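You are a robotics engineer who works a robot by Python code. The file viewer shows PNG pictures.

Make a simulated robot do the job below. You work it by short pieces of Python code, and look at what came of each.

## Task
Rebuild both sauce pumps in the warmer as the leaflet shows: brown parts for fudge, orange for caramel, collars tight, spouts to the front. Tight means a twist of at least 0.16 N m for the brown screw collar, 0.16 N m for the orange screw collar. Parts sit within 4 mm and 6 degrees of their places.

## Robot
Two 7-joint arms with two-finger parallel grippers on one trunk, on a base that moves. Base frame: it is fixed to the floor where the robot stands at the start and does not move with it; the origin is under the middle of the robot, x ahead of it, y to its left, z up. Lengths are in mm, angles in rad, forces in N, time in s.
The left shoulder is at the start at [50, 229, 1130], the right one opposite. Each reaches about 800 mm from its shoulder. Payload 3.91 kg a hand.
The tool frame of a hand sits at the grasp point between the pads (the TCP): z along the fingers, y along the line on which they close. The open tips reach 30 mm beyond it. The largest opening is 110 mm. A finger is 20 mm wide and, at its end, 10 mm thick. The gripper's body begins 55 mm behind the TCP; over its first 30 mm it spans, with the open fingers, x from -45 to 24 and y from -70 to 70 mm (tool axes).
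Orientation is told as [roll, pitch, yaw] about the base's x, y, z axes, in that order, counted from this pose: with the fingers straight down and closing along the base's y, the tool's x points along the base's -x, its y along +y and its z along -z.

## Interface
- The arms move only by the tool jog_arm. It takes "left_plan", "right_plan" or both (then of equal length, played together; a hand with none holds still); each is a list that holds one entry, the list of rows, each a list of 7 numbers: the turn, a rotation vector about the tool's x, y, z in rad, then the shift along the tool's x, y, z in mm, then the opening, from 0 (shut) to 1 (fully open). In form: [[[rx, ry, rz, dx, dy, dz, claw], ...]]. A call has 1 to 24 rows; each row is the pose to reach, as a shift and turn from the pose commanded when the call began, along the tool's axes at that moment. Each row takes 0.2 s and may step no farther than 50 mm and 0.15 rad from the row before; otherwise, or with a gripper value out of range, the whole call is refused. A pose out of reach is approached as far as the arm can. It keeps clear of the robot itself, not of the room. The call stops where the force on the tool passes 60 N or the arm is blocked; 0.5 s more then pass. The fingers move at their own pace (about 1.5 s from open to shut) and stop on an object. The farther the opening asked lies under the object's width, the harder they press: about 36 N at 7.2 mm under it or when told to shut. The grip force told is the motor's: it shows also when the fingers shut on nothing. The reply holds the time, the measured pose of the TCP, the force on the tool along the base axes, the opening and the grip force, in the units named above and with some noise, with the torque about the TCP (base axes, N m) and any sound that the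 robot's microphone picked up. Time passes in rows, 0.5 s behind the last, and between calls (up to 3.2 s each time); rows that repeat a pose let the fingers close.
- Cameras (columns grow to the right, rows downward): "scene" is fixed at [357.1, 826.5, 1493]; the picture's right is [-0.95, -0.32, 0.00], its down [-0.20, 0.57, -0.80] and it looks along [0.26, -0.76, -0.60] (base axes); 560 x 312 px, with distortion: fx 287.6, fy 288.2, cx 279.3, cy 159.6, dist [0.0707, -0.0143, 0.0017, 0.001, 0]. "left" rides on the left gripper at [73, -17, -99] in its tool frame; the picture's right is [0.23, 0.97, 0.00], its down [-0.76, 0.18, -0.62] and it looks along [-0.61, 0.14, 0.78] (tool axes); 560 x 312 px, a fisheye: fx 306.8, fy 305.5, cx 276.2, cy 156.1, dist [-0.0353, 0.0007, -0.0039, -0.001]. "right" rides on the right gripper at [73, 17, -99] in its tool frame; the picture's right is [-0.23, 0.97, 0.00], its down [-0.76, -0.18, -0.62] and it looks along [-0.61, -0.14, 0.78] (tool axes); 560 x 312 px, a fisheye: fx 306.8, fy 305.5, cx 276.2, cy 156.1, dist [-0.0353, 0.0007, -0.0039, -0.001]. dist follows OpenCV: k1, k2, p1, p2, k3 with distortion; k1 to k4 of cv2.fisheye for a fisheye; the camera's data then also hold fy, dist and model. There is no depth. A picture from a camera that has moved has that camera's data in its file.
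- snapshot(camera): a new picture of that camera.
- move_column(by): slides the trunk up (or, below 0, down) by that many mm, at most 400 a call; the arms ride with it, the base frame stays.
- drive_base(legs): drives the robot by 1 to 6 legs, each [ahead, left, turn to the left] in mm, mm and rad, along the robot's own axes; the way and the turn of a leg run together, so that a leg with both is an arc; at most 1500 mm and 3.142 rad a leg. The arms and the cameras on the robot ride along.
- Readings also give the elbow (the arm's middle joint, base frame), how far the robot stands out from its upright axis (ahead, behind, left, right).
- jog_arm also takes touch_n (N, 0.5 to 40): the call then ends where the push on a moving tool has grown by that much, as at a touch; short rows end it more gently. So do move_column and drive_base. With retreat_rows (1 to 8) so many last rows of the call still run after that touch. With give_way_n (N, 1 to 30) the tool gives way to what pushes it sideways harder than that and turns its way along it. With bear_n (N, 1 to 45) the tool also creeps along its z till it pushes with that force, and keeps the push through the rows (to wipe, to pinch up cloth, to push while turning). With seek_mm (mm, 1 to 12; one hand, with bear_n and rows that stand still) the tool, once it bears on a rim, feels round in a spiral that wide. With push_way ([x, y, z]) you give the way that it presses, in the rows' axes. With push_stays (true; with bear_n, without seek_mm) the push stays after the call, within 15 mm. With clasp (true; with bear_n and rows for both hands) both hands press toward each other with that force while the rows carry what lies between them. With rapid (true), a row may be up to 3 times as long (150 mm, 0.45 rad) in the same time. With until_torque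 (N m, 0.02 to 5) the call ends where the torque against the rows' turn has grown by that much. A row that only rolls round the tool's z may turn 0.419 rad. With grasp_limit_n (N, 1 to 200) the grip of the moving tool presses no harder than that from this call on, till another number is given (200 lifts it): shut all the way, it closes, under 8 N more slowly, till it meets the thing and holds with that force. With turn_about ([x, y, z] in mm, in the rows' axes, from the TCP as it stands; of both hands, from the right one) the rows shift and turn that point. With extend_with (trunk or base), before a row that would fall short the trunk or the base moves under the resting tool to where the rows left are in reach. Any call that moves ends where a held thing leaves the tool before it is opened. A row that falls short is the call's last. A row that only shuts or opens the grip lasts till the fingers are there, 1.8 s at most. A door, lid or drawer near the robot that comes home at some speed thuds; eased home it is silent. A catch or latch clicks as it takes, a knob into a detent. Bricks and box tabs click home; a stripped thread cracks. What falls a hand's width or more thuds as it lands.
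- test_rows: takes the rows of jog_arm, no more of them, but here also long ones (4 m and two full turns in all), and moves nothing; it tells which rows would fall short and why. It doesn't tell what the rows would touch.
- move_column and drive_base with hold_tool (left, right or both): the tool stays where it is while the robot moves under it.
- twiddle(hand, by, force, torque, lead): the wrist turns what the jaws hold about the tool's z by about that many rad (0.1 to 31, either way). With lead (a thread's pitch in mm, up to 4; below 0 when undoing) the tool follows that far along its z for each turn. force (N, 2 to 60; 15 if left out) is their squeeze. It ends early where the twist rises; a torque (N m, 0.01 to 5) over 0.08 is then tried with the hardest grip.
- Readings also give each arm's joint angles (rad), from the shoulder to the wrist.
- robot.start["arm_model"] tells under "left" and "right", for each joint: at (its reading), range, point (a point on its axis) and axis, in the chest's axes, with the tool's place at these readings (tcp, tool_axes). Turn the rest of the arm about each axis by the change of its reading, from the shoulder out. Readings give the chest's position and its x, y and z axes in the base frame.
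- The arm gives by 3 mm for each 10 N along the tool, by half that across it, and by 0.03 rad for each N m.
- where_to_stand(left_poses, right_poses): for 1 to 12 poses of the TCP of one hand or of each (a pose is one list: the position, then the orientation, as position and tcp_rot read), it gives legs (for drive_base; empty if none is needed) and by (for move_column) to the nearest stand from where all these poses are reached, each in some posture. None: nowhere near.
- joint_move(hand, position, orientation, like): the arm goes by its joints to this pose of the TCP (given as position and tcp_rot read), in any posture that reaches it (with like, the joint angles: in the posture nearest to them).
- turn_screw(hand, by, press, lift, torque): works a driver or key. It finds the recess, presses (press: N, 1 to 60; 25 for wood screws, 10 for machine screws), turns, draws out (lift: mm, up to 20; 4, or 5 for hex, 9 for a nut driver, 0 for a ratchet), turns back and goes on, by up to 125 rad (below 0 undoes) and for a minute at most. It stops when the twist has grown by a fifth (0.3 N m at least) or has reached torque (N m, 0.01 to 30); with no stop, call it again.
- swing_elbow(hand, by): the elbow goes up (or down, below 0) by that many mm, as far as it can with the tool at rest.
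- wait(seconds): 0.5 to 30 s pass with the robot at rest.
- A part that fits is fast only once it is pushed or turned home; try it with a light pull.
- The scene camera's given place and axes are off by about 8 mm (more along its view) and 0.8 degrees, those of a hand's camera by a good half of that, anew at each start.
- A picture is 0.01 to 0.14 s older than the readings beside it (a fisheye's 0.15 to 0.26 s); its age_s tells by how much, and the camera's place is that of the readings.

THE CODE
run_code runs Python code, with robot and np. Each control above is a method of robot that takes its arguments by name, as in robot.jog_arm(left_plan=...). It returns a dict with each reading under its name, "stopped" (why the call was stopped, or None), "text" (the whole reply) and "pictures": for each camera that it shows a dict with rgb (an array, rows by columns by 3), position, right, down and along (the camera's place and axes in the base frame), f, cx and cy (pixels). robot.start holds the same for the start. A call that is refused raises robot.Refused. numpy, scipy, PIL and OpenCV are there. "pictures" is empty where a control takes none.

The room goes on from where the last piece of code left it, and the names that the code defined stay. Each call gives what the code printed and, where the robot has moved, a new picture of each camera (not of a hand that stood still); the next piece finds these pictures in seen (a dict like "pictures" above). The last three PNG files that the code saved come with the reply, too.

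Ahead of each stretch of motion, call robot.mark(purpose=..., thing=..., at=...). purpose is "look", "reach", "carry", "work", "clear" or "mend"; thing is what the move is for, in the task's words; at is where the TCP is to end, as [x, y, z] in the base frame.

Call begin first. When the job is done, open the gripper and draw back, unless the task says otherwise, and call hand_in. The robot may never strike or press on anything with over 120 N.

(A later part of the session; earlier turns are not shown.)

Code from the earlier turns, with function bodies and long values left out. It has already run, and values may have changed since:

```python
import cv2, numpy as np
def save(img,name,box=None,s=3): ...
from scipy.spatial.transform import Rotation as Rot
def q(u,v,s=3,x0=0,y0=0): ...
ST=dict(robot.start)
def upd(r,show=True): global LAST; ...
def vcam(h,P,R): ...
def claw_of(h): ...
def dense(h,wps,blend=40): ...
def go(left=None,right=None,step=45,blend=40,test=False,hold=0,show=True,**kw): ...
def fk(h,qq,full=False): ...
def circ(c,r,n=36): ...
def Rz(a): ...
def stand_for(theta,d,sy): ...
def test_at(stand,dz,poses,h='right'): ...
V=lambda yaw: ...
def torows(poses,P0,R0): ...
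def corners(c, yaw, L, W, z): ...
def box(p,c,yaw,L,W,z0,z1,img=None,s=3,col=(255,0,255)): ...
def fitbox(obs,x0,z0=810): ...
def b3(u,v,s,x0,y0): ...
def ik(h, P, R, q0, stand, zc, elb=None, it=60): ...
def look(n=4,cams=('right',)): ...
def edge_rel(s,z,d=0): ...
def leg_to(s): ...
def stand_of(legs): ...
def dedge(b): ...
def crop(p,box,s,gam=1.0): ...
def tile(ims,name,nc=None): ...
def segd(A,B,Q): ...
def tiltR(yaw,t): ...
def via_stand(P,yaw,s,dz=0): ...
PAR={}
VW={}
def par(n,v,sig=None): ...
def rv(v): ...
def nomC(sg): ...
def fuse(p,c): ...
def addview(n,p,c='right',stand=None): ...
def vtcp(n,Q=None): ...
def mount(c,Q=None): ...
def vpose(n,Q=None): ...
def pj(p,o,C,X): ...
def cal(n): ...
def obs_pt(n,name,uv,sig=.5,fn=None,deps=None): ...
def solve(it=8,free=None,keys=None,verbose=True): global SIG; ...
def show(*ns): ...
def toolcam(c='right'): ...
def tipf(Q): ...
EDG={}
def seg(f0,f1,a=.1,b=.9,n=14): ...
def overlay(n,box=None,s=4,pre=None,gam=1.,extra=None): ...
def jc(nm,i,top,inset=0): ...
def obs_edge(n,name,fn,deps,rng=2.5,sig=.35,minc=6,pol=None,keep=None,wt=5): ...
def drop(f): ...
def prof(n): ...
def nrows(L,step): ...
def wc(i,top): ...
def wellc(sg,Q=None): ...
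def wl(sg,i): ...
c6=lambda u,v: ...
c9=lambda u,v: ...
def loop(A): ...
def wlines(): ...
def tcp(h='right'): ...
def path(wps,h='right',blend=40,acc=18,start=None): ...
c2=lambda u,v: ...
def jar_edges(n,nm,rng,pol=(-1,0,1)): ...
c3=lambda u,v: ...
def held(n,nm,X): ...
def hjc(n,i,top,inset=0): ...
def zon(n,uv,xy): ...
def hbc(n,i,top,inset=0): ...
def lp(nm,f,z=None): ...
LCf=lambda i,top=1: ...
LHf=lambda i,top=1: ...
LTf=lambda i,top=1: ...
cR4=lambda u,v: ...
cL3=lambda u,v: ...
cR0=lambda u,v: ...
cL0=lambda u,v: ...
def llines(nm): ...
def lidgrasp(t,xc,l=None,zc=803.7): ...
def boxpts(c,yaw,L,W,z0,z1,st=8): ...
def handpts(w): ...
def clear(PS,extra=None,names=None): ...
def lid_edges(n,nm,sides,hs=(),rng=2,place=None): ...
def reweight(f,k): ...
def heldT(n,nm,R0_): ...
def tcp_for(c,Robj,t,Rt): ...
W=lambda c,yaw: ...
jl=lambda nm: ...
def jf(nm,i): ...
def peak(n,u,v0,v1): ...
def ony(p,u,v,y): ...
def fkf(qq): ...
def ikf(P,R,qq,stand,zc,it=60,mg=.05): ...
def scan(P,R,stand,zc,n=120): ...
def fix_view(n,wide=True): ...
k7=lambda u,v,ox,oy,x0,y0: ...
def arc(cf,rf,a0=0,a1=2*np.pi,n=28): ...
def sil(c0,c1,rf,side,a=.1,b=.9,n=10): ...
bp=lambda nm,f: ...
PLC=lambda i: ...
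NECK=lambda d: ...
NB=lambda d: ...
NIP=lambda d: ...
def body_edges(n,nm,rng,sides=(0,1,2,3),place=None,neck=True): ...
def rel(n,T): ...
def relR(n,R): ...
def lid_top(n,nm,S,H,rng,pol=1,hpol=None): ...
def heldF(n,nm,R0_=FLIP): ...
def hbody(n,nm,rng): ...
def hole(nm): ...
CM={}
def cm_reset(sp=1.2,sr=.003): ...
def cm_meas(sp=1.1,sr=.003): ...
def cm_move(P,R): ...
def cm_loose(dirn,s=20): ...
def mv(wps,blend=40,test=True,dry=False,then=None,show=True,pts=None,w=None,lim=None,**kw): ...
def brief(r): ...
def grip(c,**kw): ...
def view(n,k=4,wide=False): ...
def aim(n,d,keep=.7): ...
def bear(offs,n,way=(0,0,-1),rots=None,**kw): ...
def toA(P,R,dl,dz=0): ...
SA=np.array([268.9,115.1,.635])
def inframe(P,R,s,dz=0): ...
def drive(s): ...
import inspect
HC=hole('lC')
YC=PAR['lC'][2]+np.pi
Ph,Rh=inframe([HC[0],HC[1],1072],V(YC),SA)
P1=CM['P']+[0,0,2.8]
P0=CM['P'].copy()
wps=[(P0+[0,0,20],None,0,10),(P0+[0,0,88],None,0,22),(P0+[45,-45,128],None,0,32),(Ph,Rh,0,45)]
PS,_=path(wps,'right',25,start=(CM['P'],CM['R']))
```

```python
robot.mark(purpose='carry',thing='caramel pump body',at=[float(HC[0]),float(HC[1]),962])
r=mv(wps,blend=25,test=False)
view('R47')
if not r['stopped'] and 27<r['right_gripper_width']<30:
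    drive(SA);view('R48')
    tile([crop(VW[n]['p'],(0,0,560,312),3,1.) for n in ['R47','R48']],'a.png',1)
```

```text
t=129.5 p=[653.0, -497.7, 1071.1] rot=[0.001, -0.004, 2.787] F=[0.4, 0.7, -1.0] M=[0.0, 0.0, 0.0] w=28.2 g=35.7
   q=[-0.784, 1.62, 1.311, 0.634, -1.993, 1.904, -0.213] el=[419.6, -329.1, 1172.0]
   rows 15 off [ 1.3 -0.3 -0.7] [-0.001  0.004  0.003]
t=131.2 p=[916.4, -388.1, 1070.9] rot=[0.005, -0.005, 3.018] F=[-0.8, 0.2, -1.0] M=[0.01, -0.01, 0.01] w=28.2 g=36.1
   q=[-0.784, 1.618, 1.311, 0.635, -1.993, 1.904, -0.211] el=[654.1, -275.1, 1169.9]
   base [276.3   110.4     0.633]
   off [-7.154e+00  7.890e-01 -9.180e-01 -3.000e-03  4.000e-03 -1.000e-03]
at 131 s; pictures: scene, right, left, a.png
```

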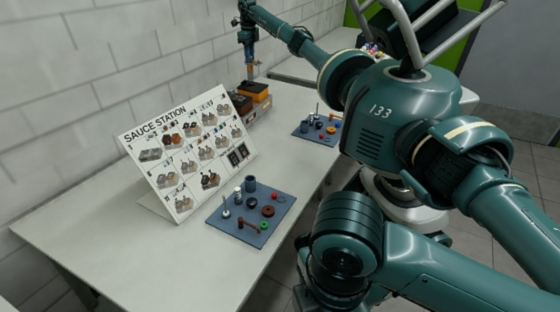

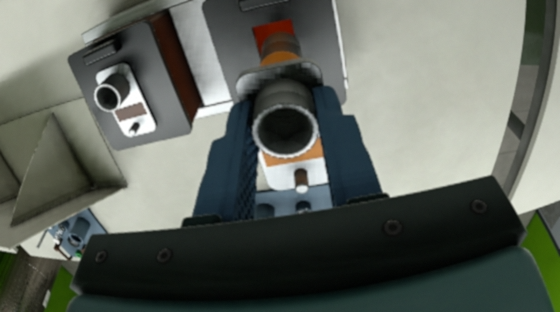

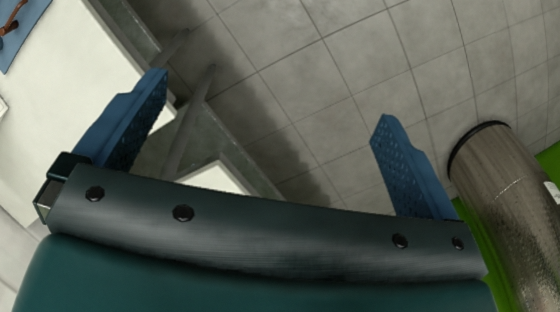

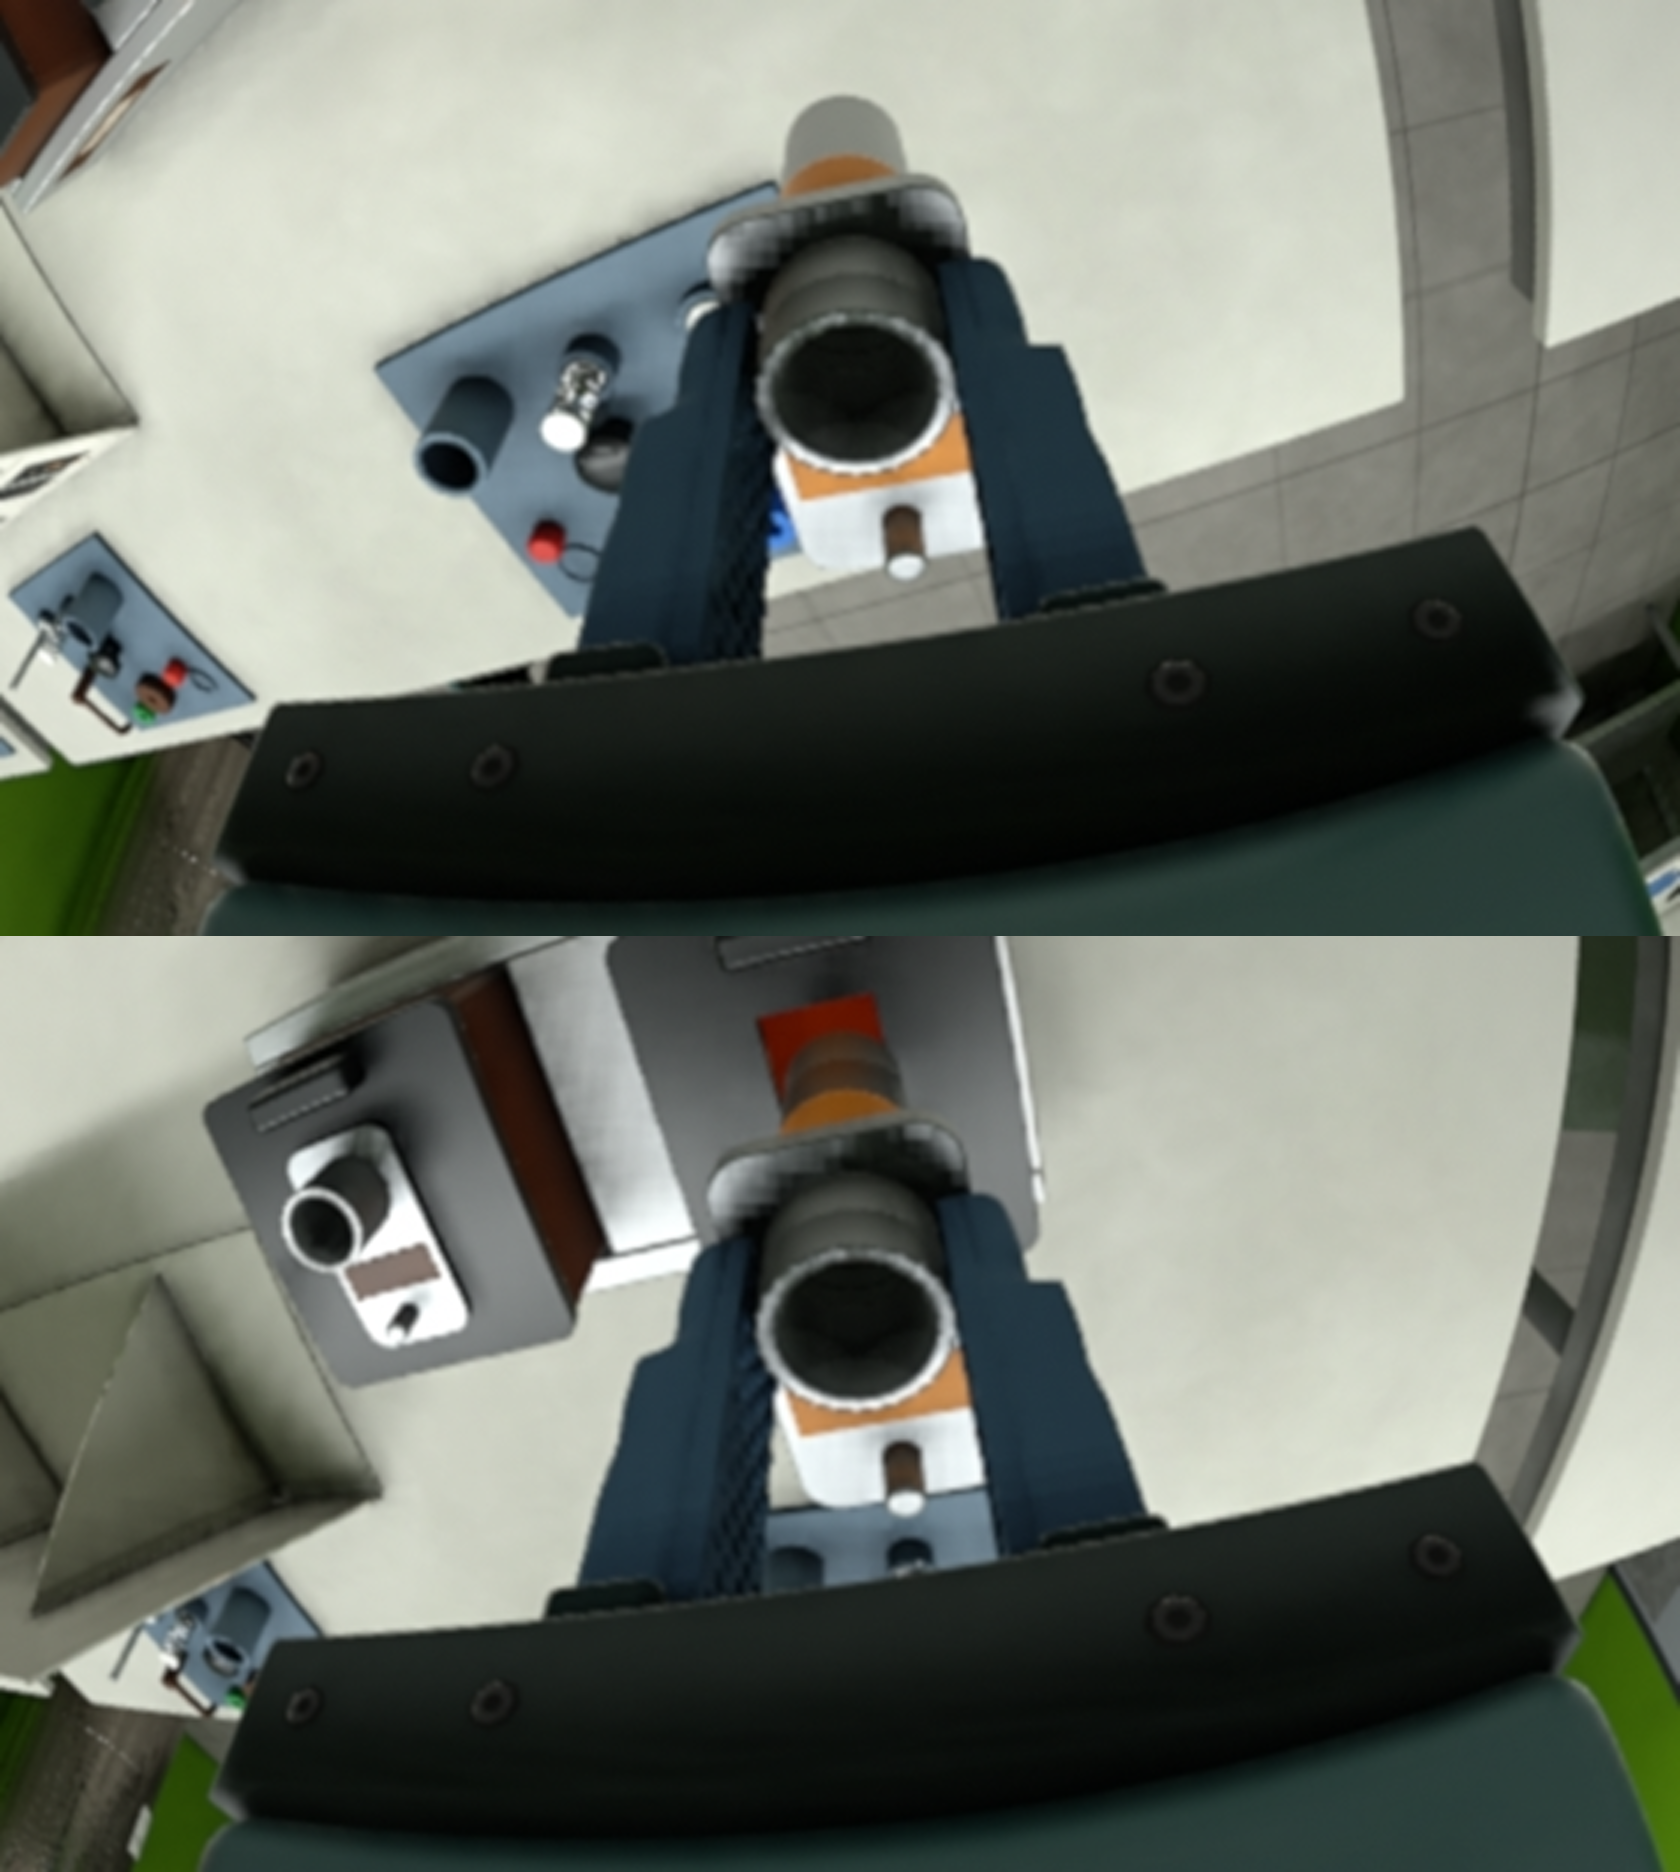

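```python
def chest():
    C=np.array(ST['chest axes']).T;return np.array(ST['chest position'],float),float(np.arctan2(C[1,0],C[0,0]))
def drive(s):
    P0,R0_=tcp();eP=CM['P']-P0;eR=R0_.T@CM['R'];h0=chest()[1]
    r=upd(robot.drive_base(legs=[leg_to(s)]),False);brief(r);print('   base',ST['robot x, y, heading'],chest())
    if r['stopped']: cm_reset();return r
    P1,R1_=tcp();CM['P']=P1+Rz(chest()[1]-h0)@eP;CM['R']=R1_@eR;CM['C']+=np.diag([.6**2]*3+[.001**2]*3);return r
p=VW['R47']['p'];P0=(p['tcp'][0]+p['fk'][0])/2;CM['P']=tcp()[0]+Rz(.23)@(p['cmd'][0]-P0);print(CM['P'],tcp()[0])
fix_view('R48')
par('hbC',[0,0,12,0,0,0],[1.5,.5,2,.02,.02,.03])
NIPUV=q(905,565)
for rng in (4,2,1.5):
    hbody('R47','hbC',rng);solve(free=['hbC'],verbose=False)
print(PAR['hbC'])
for rng in (4,2,1.5):
    lid_top('R48','lC',[],[],rng)
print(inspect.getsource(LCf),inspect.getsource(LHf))
ex=[[lp('lC',LCf(i))(PAR) for i in (0,1,2,3,0)],[lp('lC',LHf(i))(PAR) for i in (0,1,2,3,0)],[lp('lF',LCf(i))(PAR) for i in (0,1,2,3,0)]]
tile([overlay('R47',(200,0,380,220),4,'hbC'),overlay('R48',(50,0,370,220),4,'x',extra=ex)],'a.png',2) if 0 else None
save(overlay('R47',(200,0,380,220),4,'hbC'),'a.png',s=1);save(overlay('R48',(50,0,370,160),5,'x',extra=ex),'b.png',s=1)
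```

```text
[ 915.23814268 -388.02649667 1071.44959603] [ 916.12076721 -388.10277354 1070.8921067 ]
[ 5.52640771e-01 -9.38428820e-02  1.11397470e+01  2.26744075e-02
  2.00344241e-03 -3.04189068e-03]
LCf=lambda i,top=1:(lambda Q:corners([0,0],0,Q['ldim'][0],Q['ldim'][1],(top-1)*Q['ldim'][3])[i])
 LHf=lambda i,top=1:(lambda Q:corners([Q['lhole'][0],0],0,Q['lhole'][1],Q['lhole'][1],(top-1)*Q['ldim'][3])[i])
at 131 s; pictures: a.png, b.png
```

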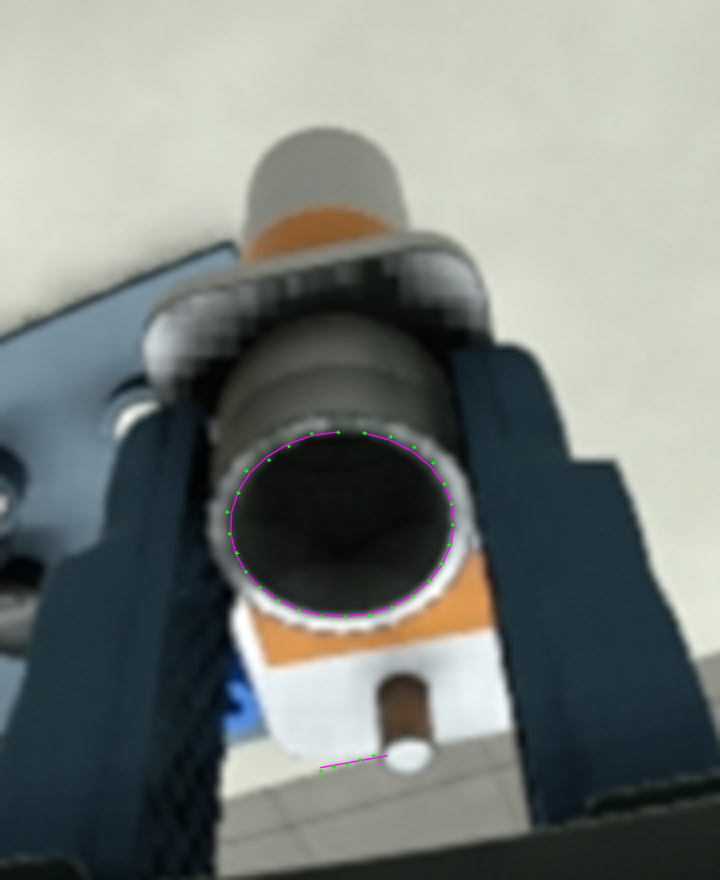

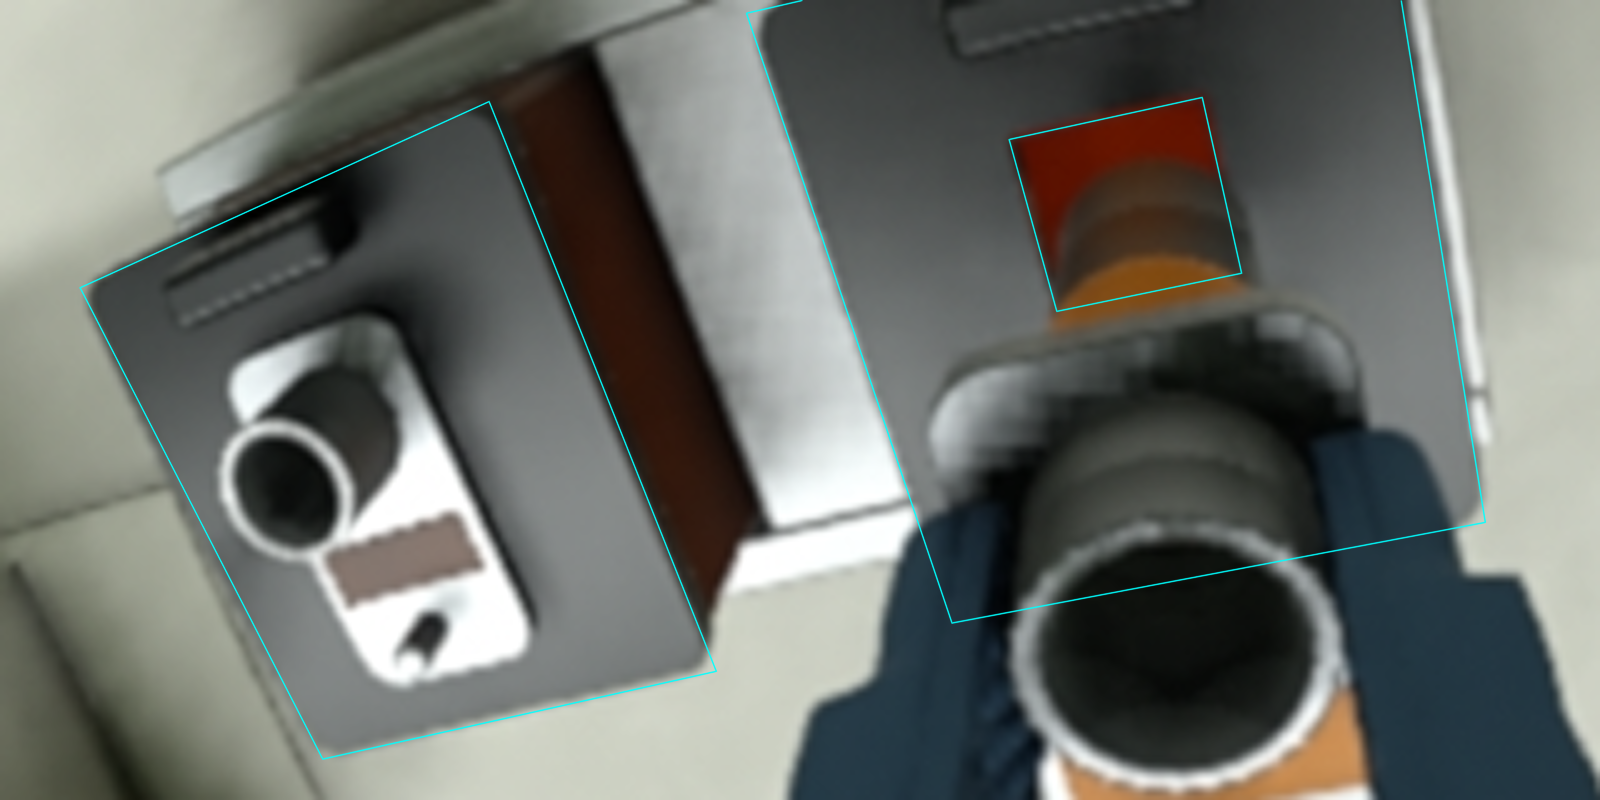

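```python
pl=heldF('R47','hbC');bot=lambda Q:pl(lambda d:[0,0,-Q['blen'][0]])(Q)
for rng in (7,3,1.5):
    obs_edge('R47','hbCbot',arc(bot,lambda Q:Q['blen'][1],-1.25,1.25,16),['hbC','blen'],rng,pol=1,minc=5,wt=10)
    solve(free=['hbC'],verbose=False);print(PAR['hbC'].round(4))
for rng in (3,1.5):
    lid_top('R48','lC',[],[(i,a,b) for i,a,b in [(0,.1,.9),(1,.1,.9),(2,.1,.9),(3,.1,.9)]],rng,hpol=(-.5,.5,.5))
ims=[overlay('R47',(200,0,380,220),4,'hbC'),overlay('R48',(200,0,380,220),4,'lC')]
tile(ims,'a.png',2)
print([ (k,len(v[1])) for k,v in EDG.items() if k[0]=='R48'])
print([lp('lC',LHf(i))(PAR).round(1) for i in range(4)],PAR['lhole'])
```

```text
[ 5.10500e-01 -9.63000e-02  1.11991e+01  8.70000e-03 -1.60000e-03
  6.00000e-04]
[ 5.5850e-01 -8.9300e-02  1.1132e+01  8.1000e-03 -1.1000e-03  7.0000e-04]
[ 5.55800e-01 -8.97000e-02  1.11359e+01  7.90000e-03 -1.20000e-03
  7.00000e-04]
[(('R48', 'lCh1'), 4), (('R48', 'lCh2'), 8), (('R48', 'lCh3'), 8)]
[array([ 902.3, -364.9,  919.4]), array([ 898.4, -397.1,  919.4]), array([ 930.5, -401. ,  919.4]), array([ 934.5, -368.9,  919.4])] [12.1 32.4]
at 131 s; pictures: a.png
```

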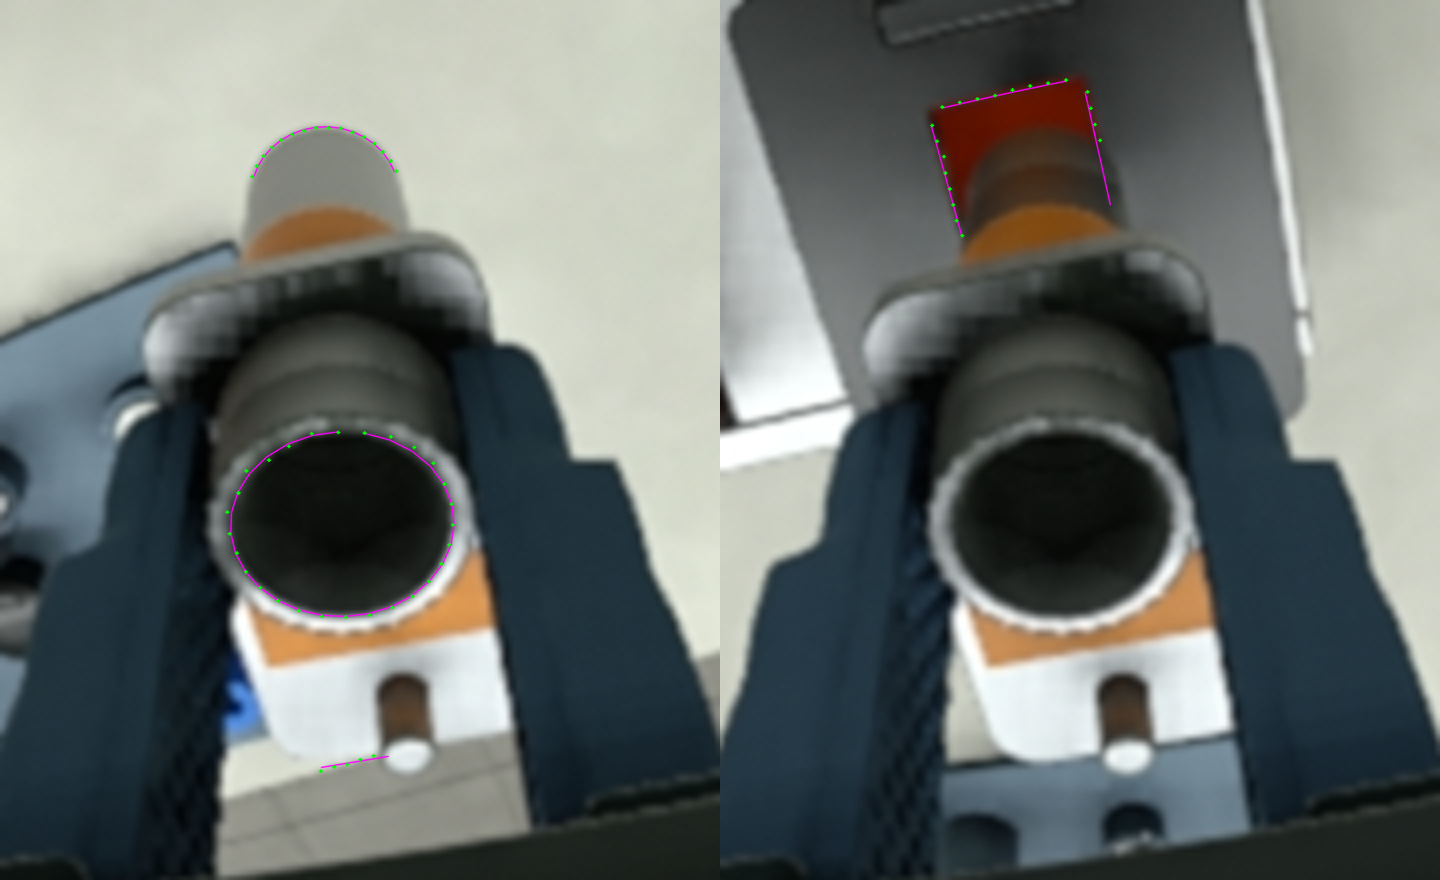

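```python
solve(free=['v_R48'],verbose=False);print(PAR['v_R48'].round(3),vtcp('R48')[0])
h=PAR['hbC'];Rt=V(YC)@rv(-h[3:]);Pt=np.array([HC[0],HC[1],949.6])-Rt@h[:3];print(Pt)
A=aim('R48',Pt-vtcp('R48')[0],.3);print(A)
r=mv([([A[0],A[1],1054],Rt,0,7),([A[0],A[1],1035],None,0,6),([A[0],A[1],978],None,0,12),(A+[0,0,-1.5],None,0,4)],blend=3,touch_n=5)
view('R49')
ex=[[lp('lC',LCf(i))(PAR) for i in (0,1,2,3,0)],[lp('lC',LHf(i))(PAR) for i in (0,1,2,3,0)],[lp('lF',LCf(i))(PAR) for i in (0,1,2,3,0)]]
save(overlay('R49',(0,0,560,312),3,'x',extra=ex),'b.png',s=1)
```

```text
[-0.375  0.443 -0.615  0.     0.     0.   ] [ 915.8169709  -387.71270622 1070.36228023]
[ 915.83995565 -382.89584132  960.73556385]
[ 915.66630719 -382.98997846  961.06175859]
t=133.3 p=[918.6, -383.5, 1042.3] rot=[0.01, 0.002, 3.02] F=[-0.2, 0.0, -0.6] M=[0.0, -0.02, -0.04] w=28.2 g=36.4
   q=[-0.81, 1.553, 1.257, 0.737, -1.929, 1.852, -0.15] el=[642.4, -284.7, 1153.5] 
   STOP: stopped in row 6 (right hand): the force on the tool changed by as much as was asked; the commanded pose now l
   rows 16 off [ 1.9 -0.1  0. ] [-0.002 -0.001 -0.001]
at 133 s; pictures: scene, right, b.png
```

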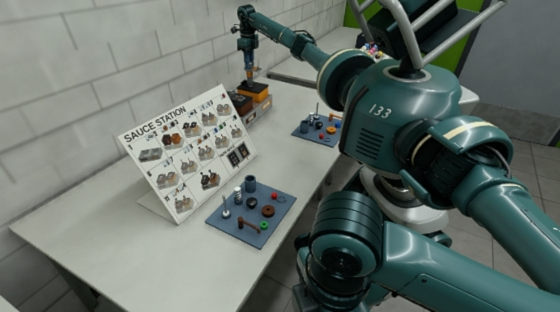

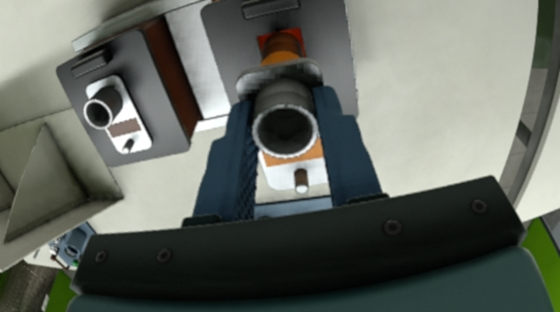

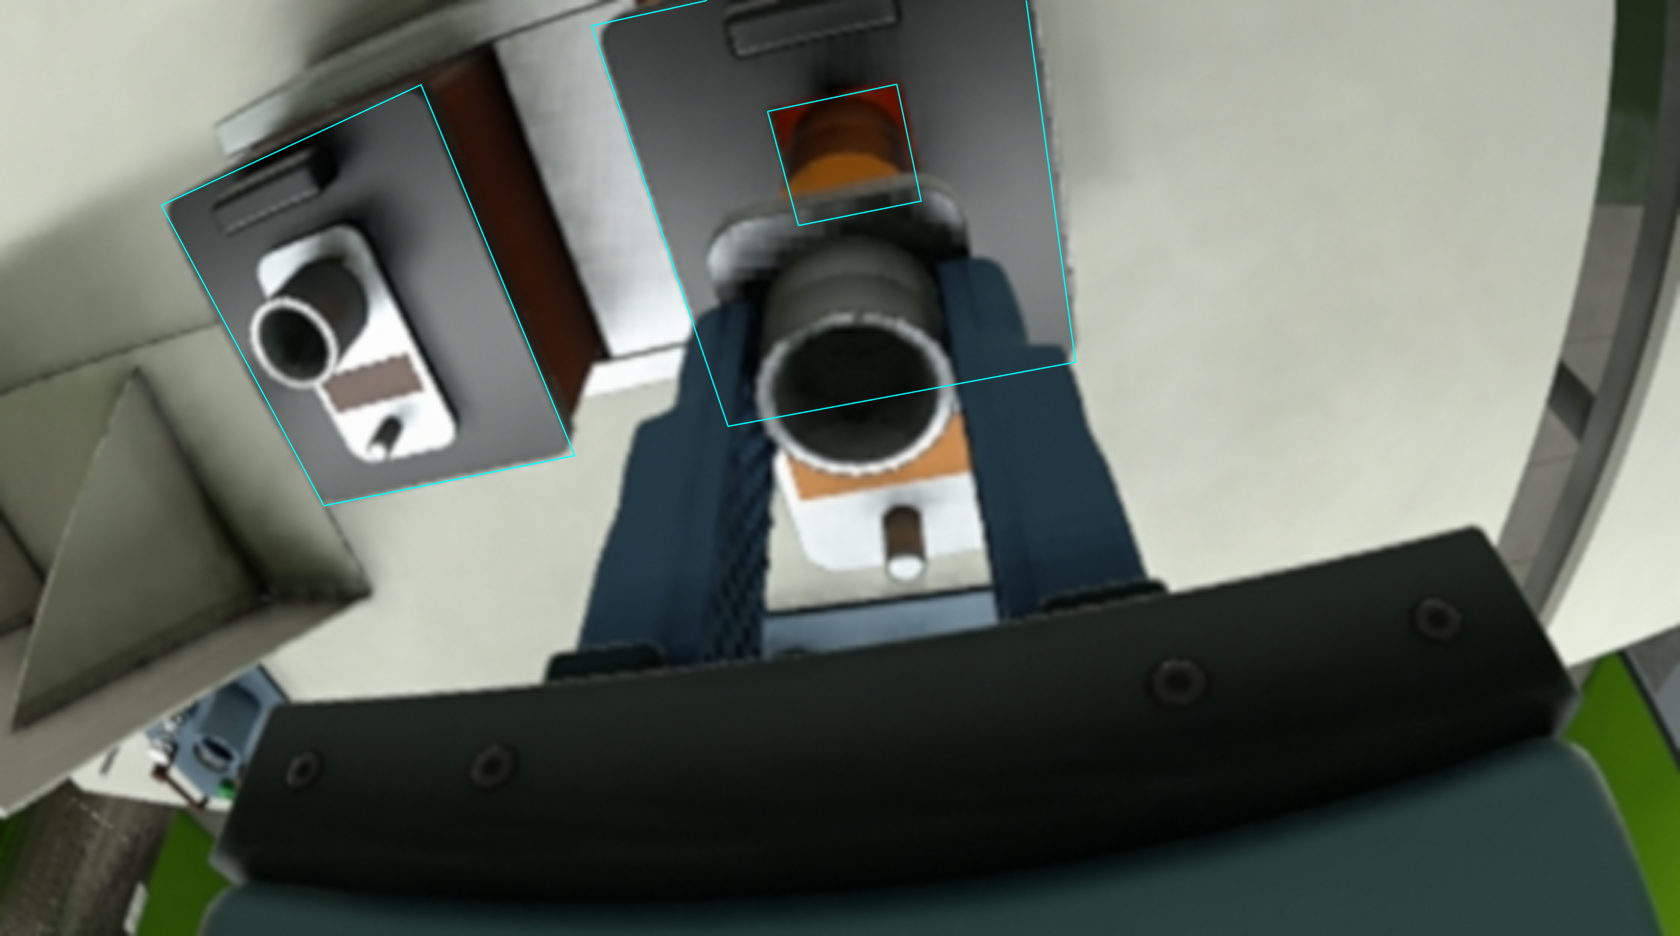

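```python
print(ST['chest position'],ST['robot x, y, heading'],chest(),tcp()[0],CM['P'],VW['R49']['p']['fk'][0])
print(LAST['text'] if isinstance(LAST,dict) and 'text' in LAST else r['text'])
fix_view('R49')
for rng in (3,1.5):
    lid_top('R49','lC',[(1,.1,.6),(3,.1,.6)],[(2,.1,.9),(3,.05,.3),(1,.75,.95)],rng,hpol=(-.5,.5,.5))
    lid_top('R49','lF',[(0,.1,.9),(3,.1,.5)],[],rng)
    solve(free=['v_R49'],verbose=False);print(PAR['v_R49'].round(3),vtcp('R49')[0])
save(overlay('R49',(40,0,400,180),5,'l'),'b.png',s=1)
```

```text
[272.2, 112.2, 1151.1] [276.8, 110.3, 0.633] (array([ 272.2,  112.2, 1151.1]), 0.6305607958513074) [ 917.56482722 -383.05127926 1043.08892298] [ 916.10237716 -383.00096748 1043.08897536] [ 916.52965444 -382.60255852 1043.87784596]
time: 133.3
left_position: [357.7, 642.6, 1079.2]
left_tcp_rot: [0.0, -0.001, 0.634]
left_wrist_force: [0.3, 0.2, 0.2]
left_moment: [-0.01, -0.02, 0.0]
left_gripper_width: 110.1
left_gripper_force: 0.1
left_joint angles: [1.878, 1.344, -1.524, 1.927, -1.381, 1.868, -2.524]
left_elbow: [71.4, 618.3, 1179.8]
right_position: [918.6, -383.5, 1042.3]
right_tcp_rot: [0.01, 0.002, 3.02]
right_wrist_force: [-0.2, 0.0, -0.6]
right_moment: [0.0, -0.02, -0.04]
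right_gripper_width: 28.2
right_gripper_force: 36.4
right_joint angles: [-0.81, 1.553, 1.257, 0.737, -1.929, 1.852, -0.15]
right_elbow: [642.4, -284.7, 1153.5]
right joints allow a turn about the tool's z of: [3.142, -2.793]
trunk travel left (down, up): [-371.0, 132.0]
robot x, y, heading: [276.8, 110.3, 0.633]
stands out: [427.0, 295.0, 588.0, 867.0]
chest position: [272.2, 112.2, 1151.1]
chest axes: [[0.8077, 0.5896, 0.0001], [-0.5896, 0.8077, -0.0002], [-0.0002, 0.0001, 1.0]]
stops so far: 2
stopped in row 6 (right hand): the force on the tool changed by as much as was asked; the commanded pose now lies on the row's line, as far along as the tool got
[-0.457  0.834 -0.475 -0.     0.     0.   ] [ 917.10214004 -381.90302918 1042.57131986]
[-0.42   0.789 -0.42  -0.     0.     0.001] [ 917.1392819  -381.94827018 1042.62564465]
at 133 s; pictures: b.png
```

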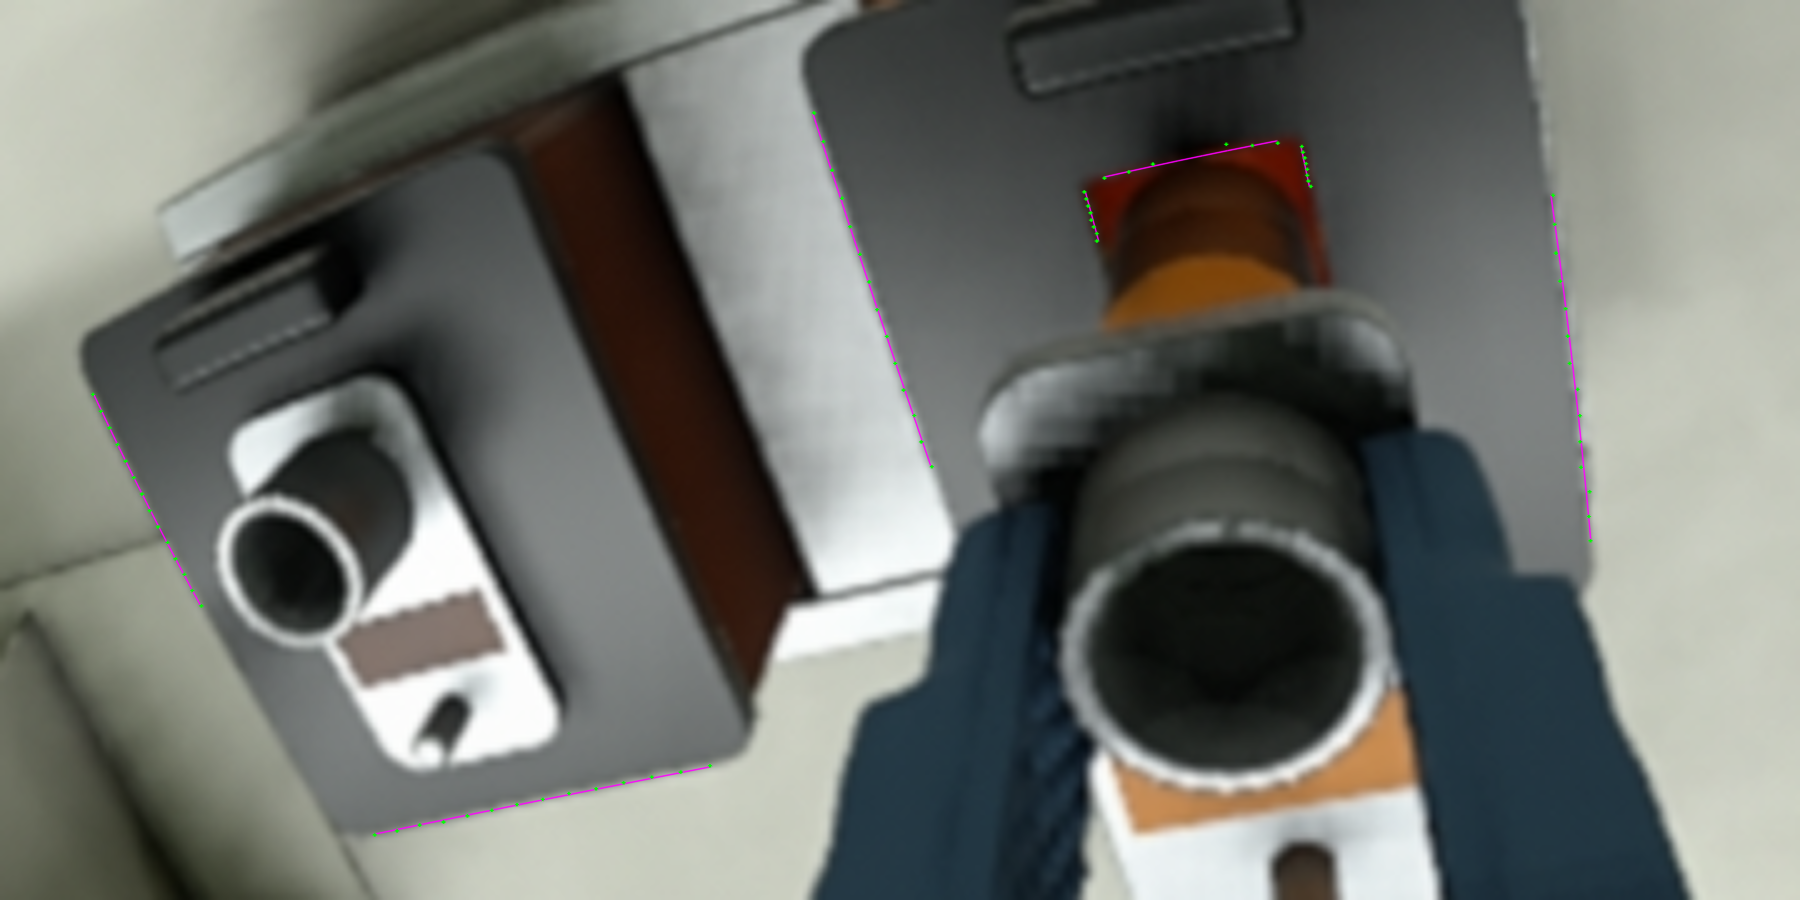

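```python
def basep(): c,h=chest();return np.array([c[0],c[1],h])
def leg_to(s):
    b=basep();d=(Rz(-b[2])@[s[0]-b[0],s[1]-b[1],0])[:2];th=s[2]-b[2]
    if abs(th)>1e-4:
        A=np.sin(th)/th;B=(1-np.cos(th))/th;d=np.linalg.solve([[A,-B],[B,A]],d)
    return [float(d[0]),float(d[1]),float(th)]
def inframe(P,R,s,dz=0):
    b=basep();Z=Rz(b[2]-s[2]);return Z@(np.array(P,float)-[s[0],s[1],dz])+[b[0],b[1],0],Z@R
A=aim('R49',Pt-vtcp('R49')[0],.7);print(A,CM['P'])
r=mv([([A[0],A[1],1036],Rt,0,5),([A[0],A[1],978],None,0,12),(A+[0,0,-1.5],None,0,4)],blend=3,touch_n=5)
view('R50',wide=True)
ex=[[lp('lC',LCf(i))(PAR) for i in (0,1,2,3,0)],[lp('lC',LHf(i))(PAR) for i in (0,1,2,3,0)],[lp('lF',LCf(i))(PAR) for i in (0,1,2,3,0)]]
save(overlay('R50',(0,0,560,312),3,'x',extra=ex),'b.png',s=1)
```

```text
[ 915.11412234 -383.63272943  961.05989534] [ 916.10237716 -383.00096748 1043.08897536]
t=134.3 p=[918.5, -383.8, 1042.2] rot=[0.01, 0.002, 3.02] F=[-0.4, 0.9, 0.6] M=[0.02, -0.05, -0.03] w=28.2 g=35.9
   q=[-0.805, 1.553, 1.251, 0.735, -1.929, 1.852, -0.152] el=[642.4, -284.7, 1153.5] 
   STOP: stopped in row 2 (right hand): the force on the tool changed by as much as was asked; the commanded pose now l
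   rows 12 off [ 1.7 -0.1 -0.1] [-0.002 -0.    -0.   ]
at 134 s; pictures: scene, b.png
```

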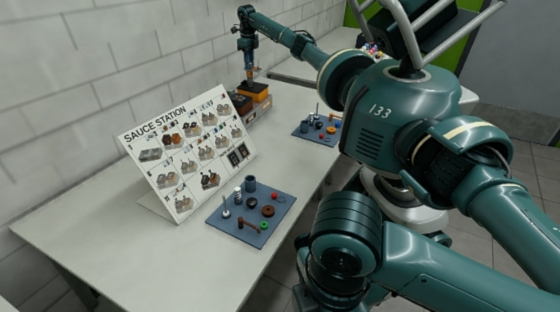

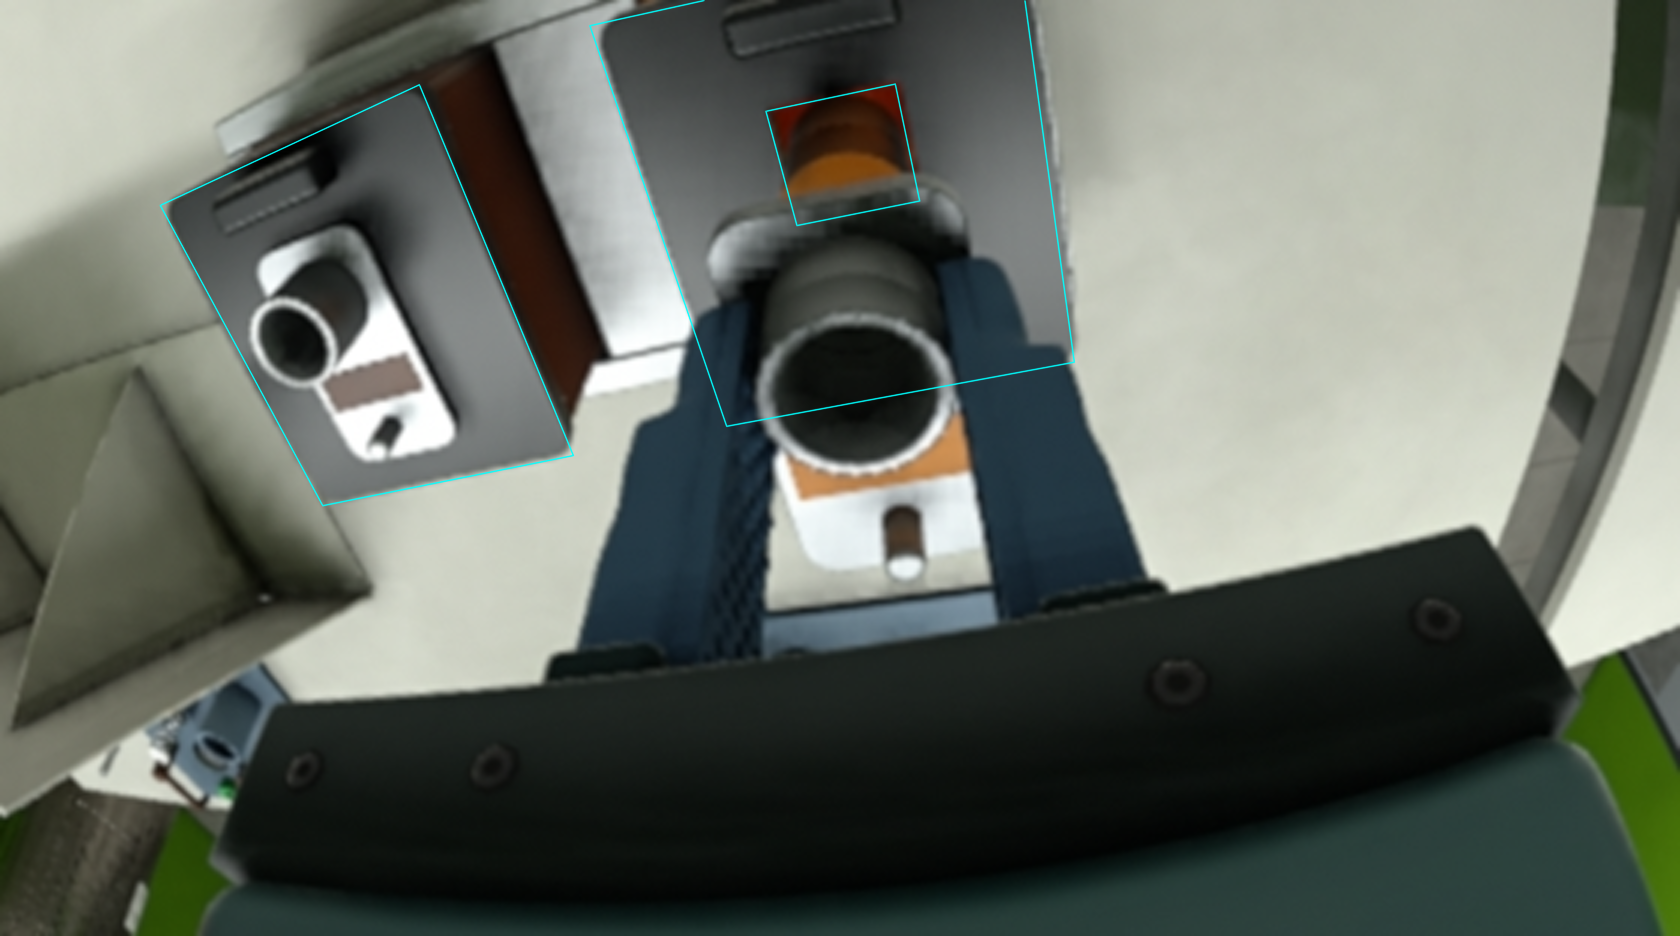

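```python
C0=CM['P'].copy();B=C0+[-2.2,-.6,0];print(C0)
r=mv([(C0+[-.6,-.2,2.5],Rt,0,3),(B+[0,0,2],None,0,3),([B[0],B[1],1036],None,0,4),([B[0]+.5,B[1],978],None,0,12),([B[0]+.5,B[1],959.5],None,0,4)],blend=1,touch_n=5)
view('R51',wide=True)
save(overlay('R51',(0,0,560,312),3,'x',extra=ex),'b.png',s=1)
```

```text
[ 916.09445328 -383.32119833 1042.9181907 ]
t=138.7 p=[914.4, -383.5, 970.0] rot=[0.01, 0.0, 3.02] F=[-0.1, 0.3, 0.9] M=[0.08, 0.01, 0.02] w=28.2 g=36.3
   q=[-0.853, 1.468, 1.063, 0.808, -1.772, 1.672, -0.105] el=[626.6, -297.9, 1134.4] 
   STOP: stopped in row 13 (right hand): the force on the tool changed by as much as was asked; the commanded pose now 
   rows 14 off [-0.4  0.   0. ] [-0.001  0.001 -0.001]
at 139 s; pictures: scene, right, b.png
```

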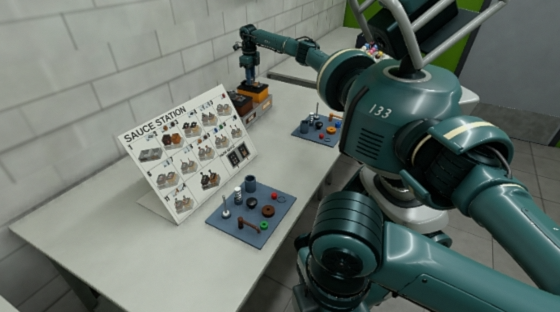

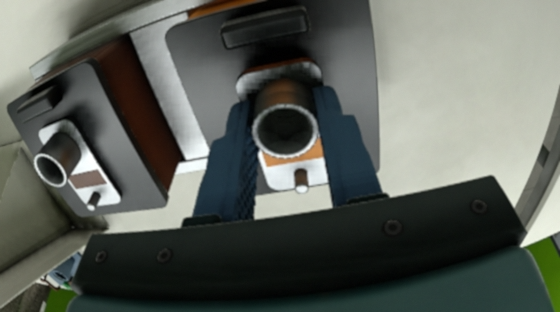

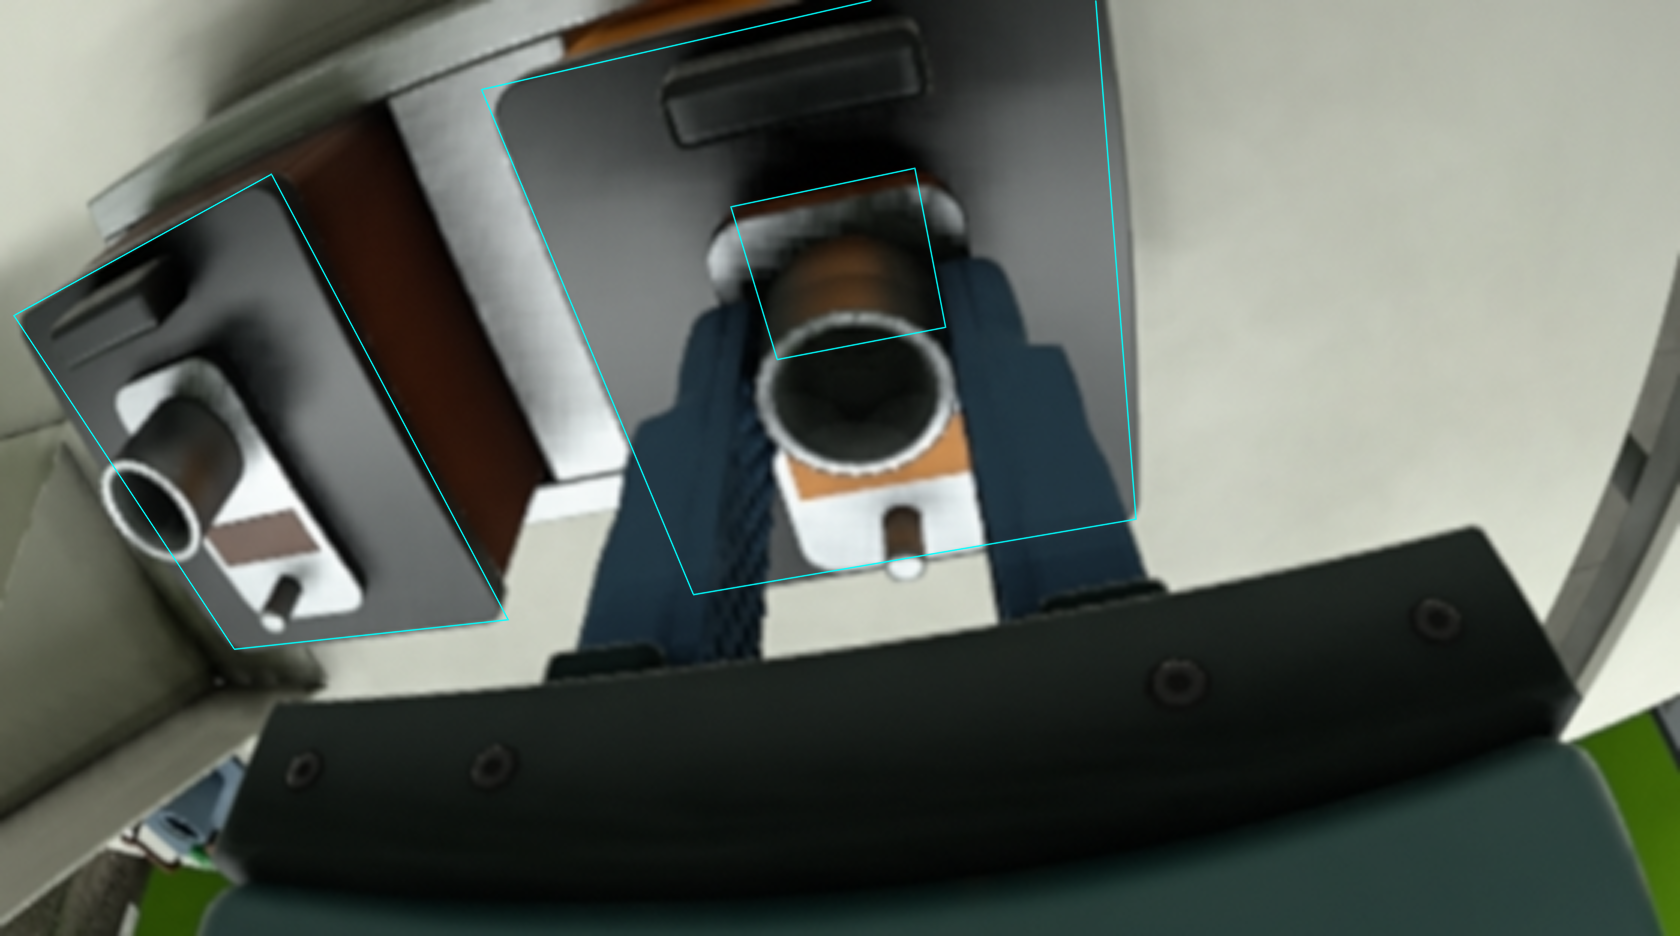

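```python
for rng in (4,2,1.5):
    lid_top('R51','lC',[(1,.1,.9),(3,.1,.55),(2,.55,.9),(0,.12,.2)],[],rng)
    solve(free=['v_R51'],verbose=False);print(PAR['v_R51'].round(3),vtcp('R51')[0],Pt)
save(overlay('R51',(140,0,400,220),5,'l'),'b.png',s=1)
print(Rot.from_matrix(vtcp('R51')[1]@Rt.T).as_rotvec())
```

```text
[ 5.080e-01  7.410e-01 -1.298e+00  0.000e+00  1.000e-03  2.000e-03] [ 914.72039975 -383.09127399  969.1630054 ] [ 915.83995565 -382.89584132  960.73556385]
[ 5.350e-01  7.300e-01 -1.254e+00  0.000e+00  1.000e-03  2.000e-03] [ 914.74786386 -383.10260299  969.20684661] [ 915.83995565 -382.89584132  960.73556385]
[ 5.430e-01  7.360e-01 -1.274e+00  0.000e+00  1.000e-03  2.000e-03] [ 914.75509045 -383.09614213  969.18731477] [ 915.83995565 -382.89584132  960.73556385]
[-0.00065037  0.00246505  0.0012821 ]
at 139 s; pictures: b.png
```

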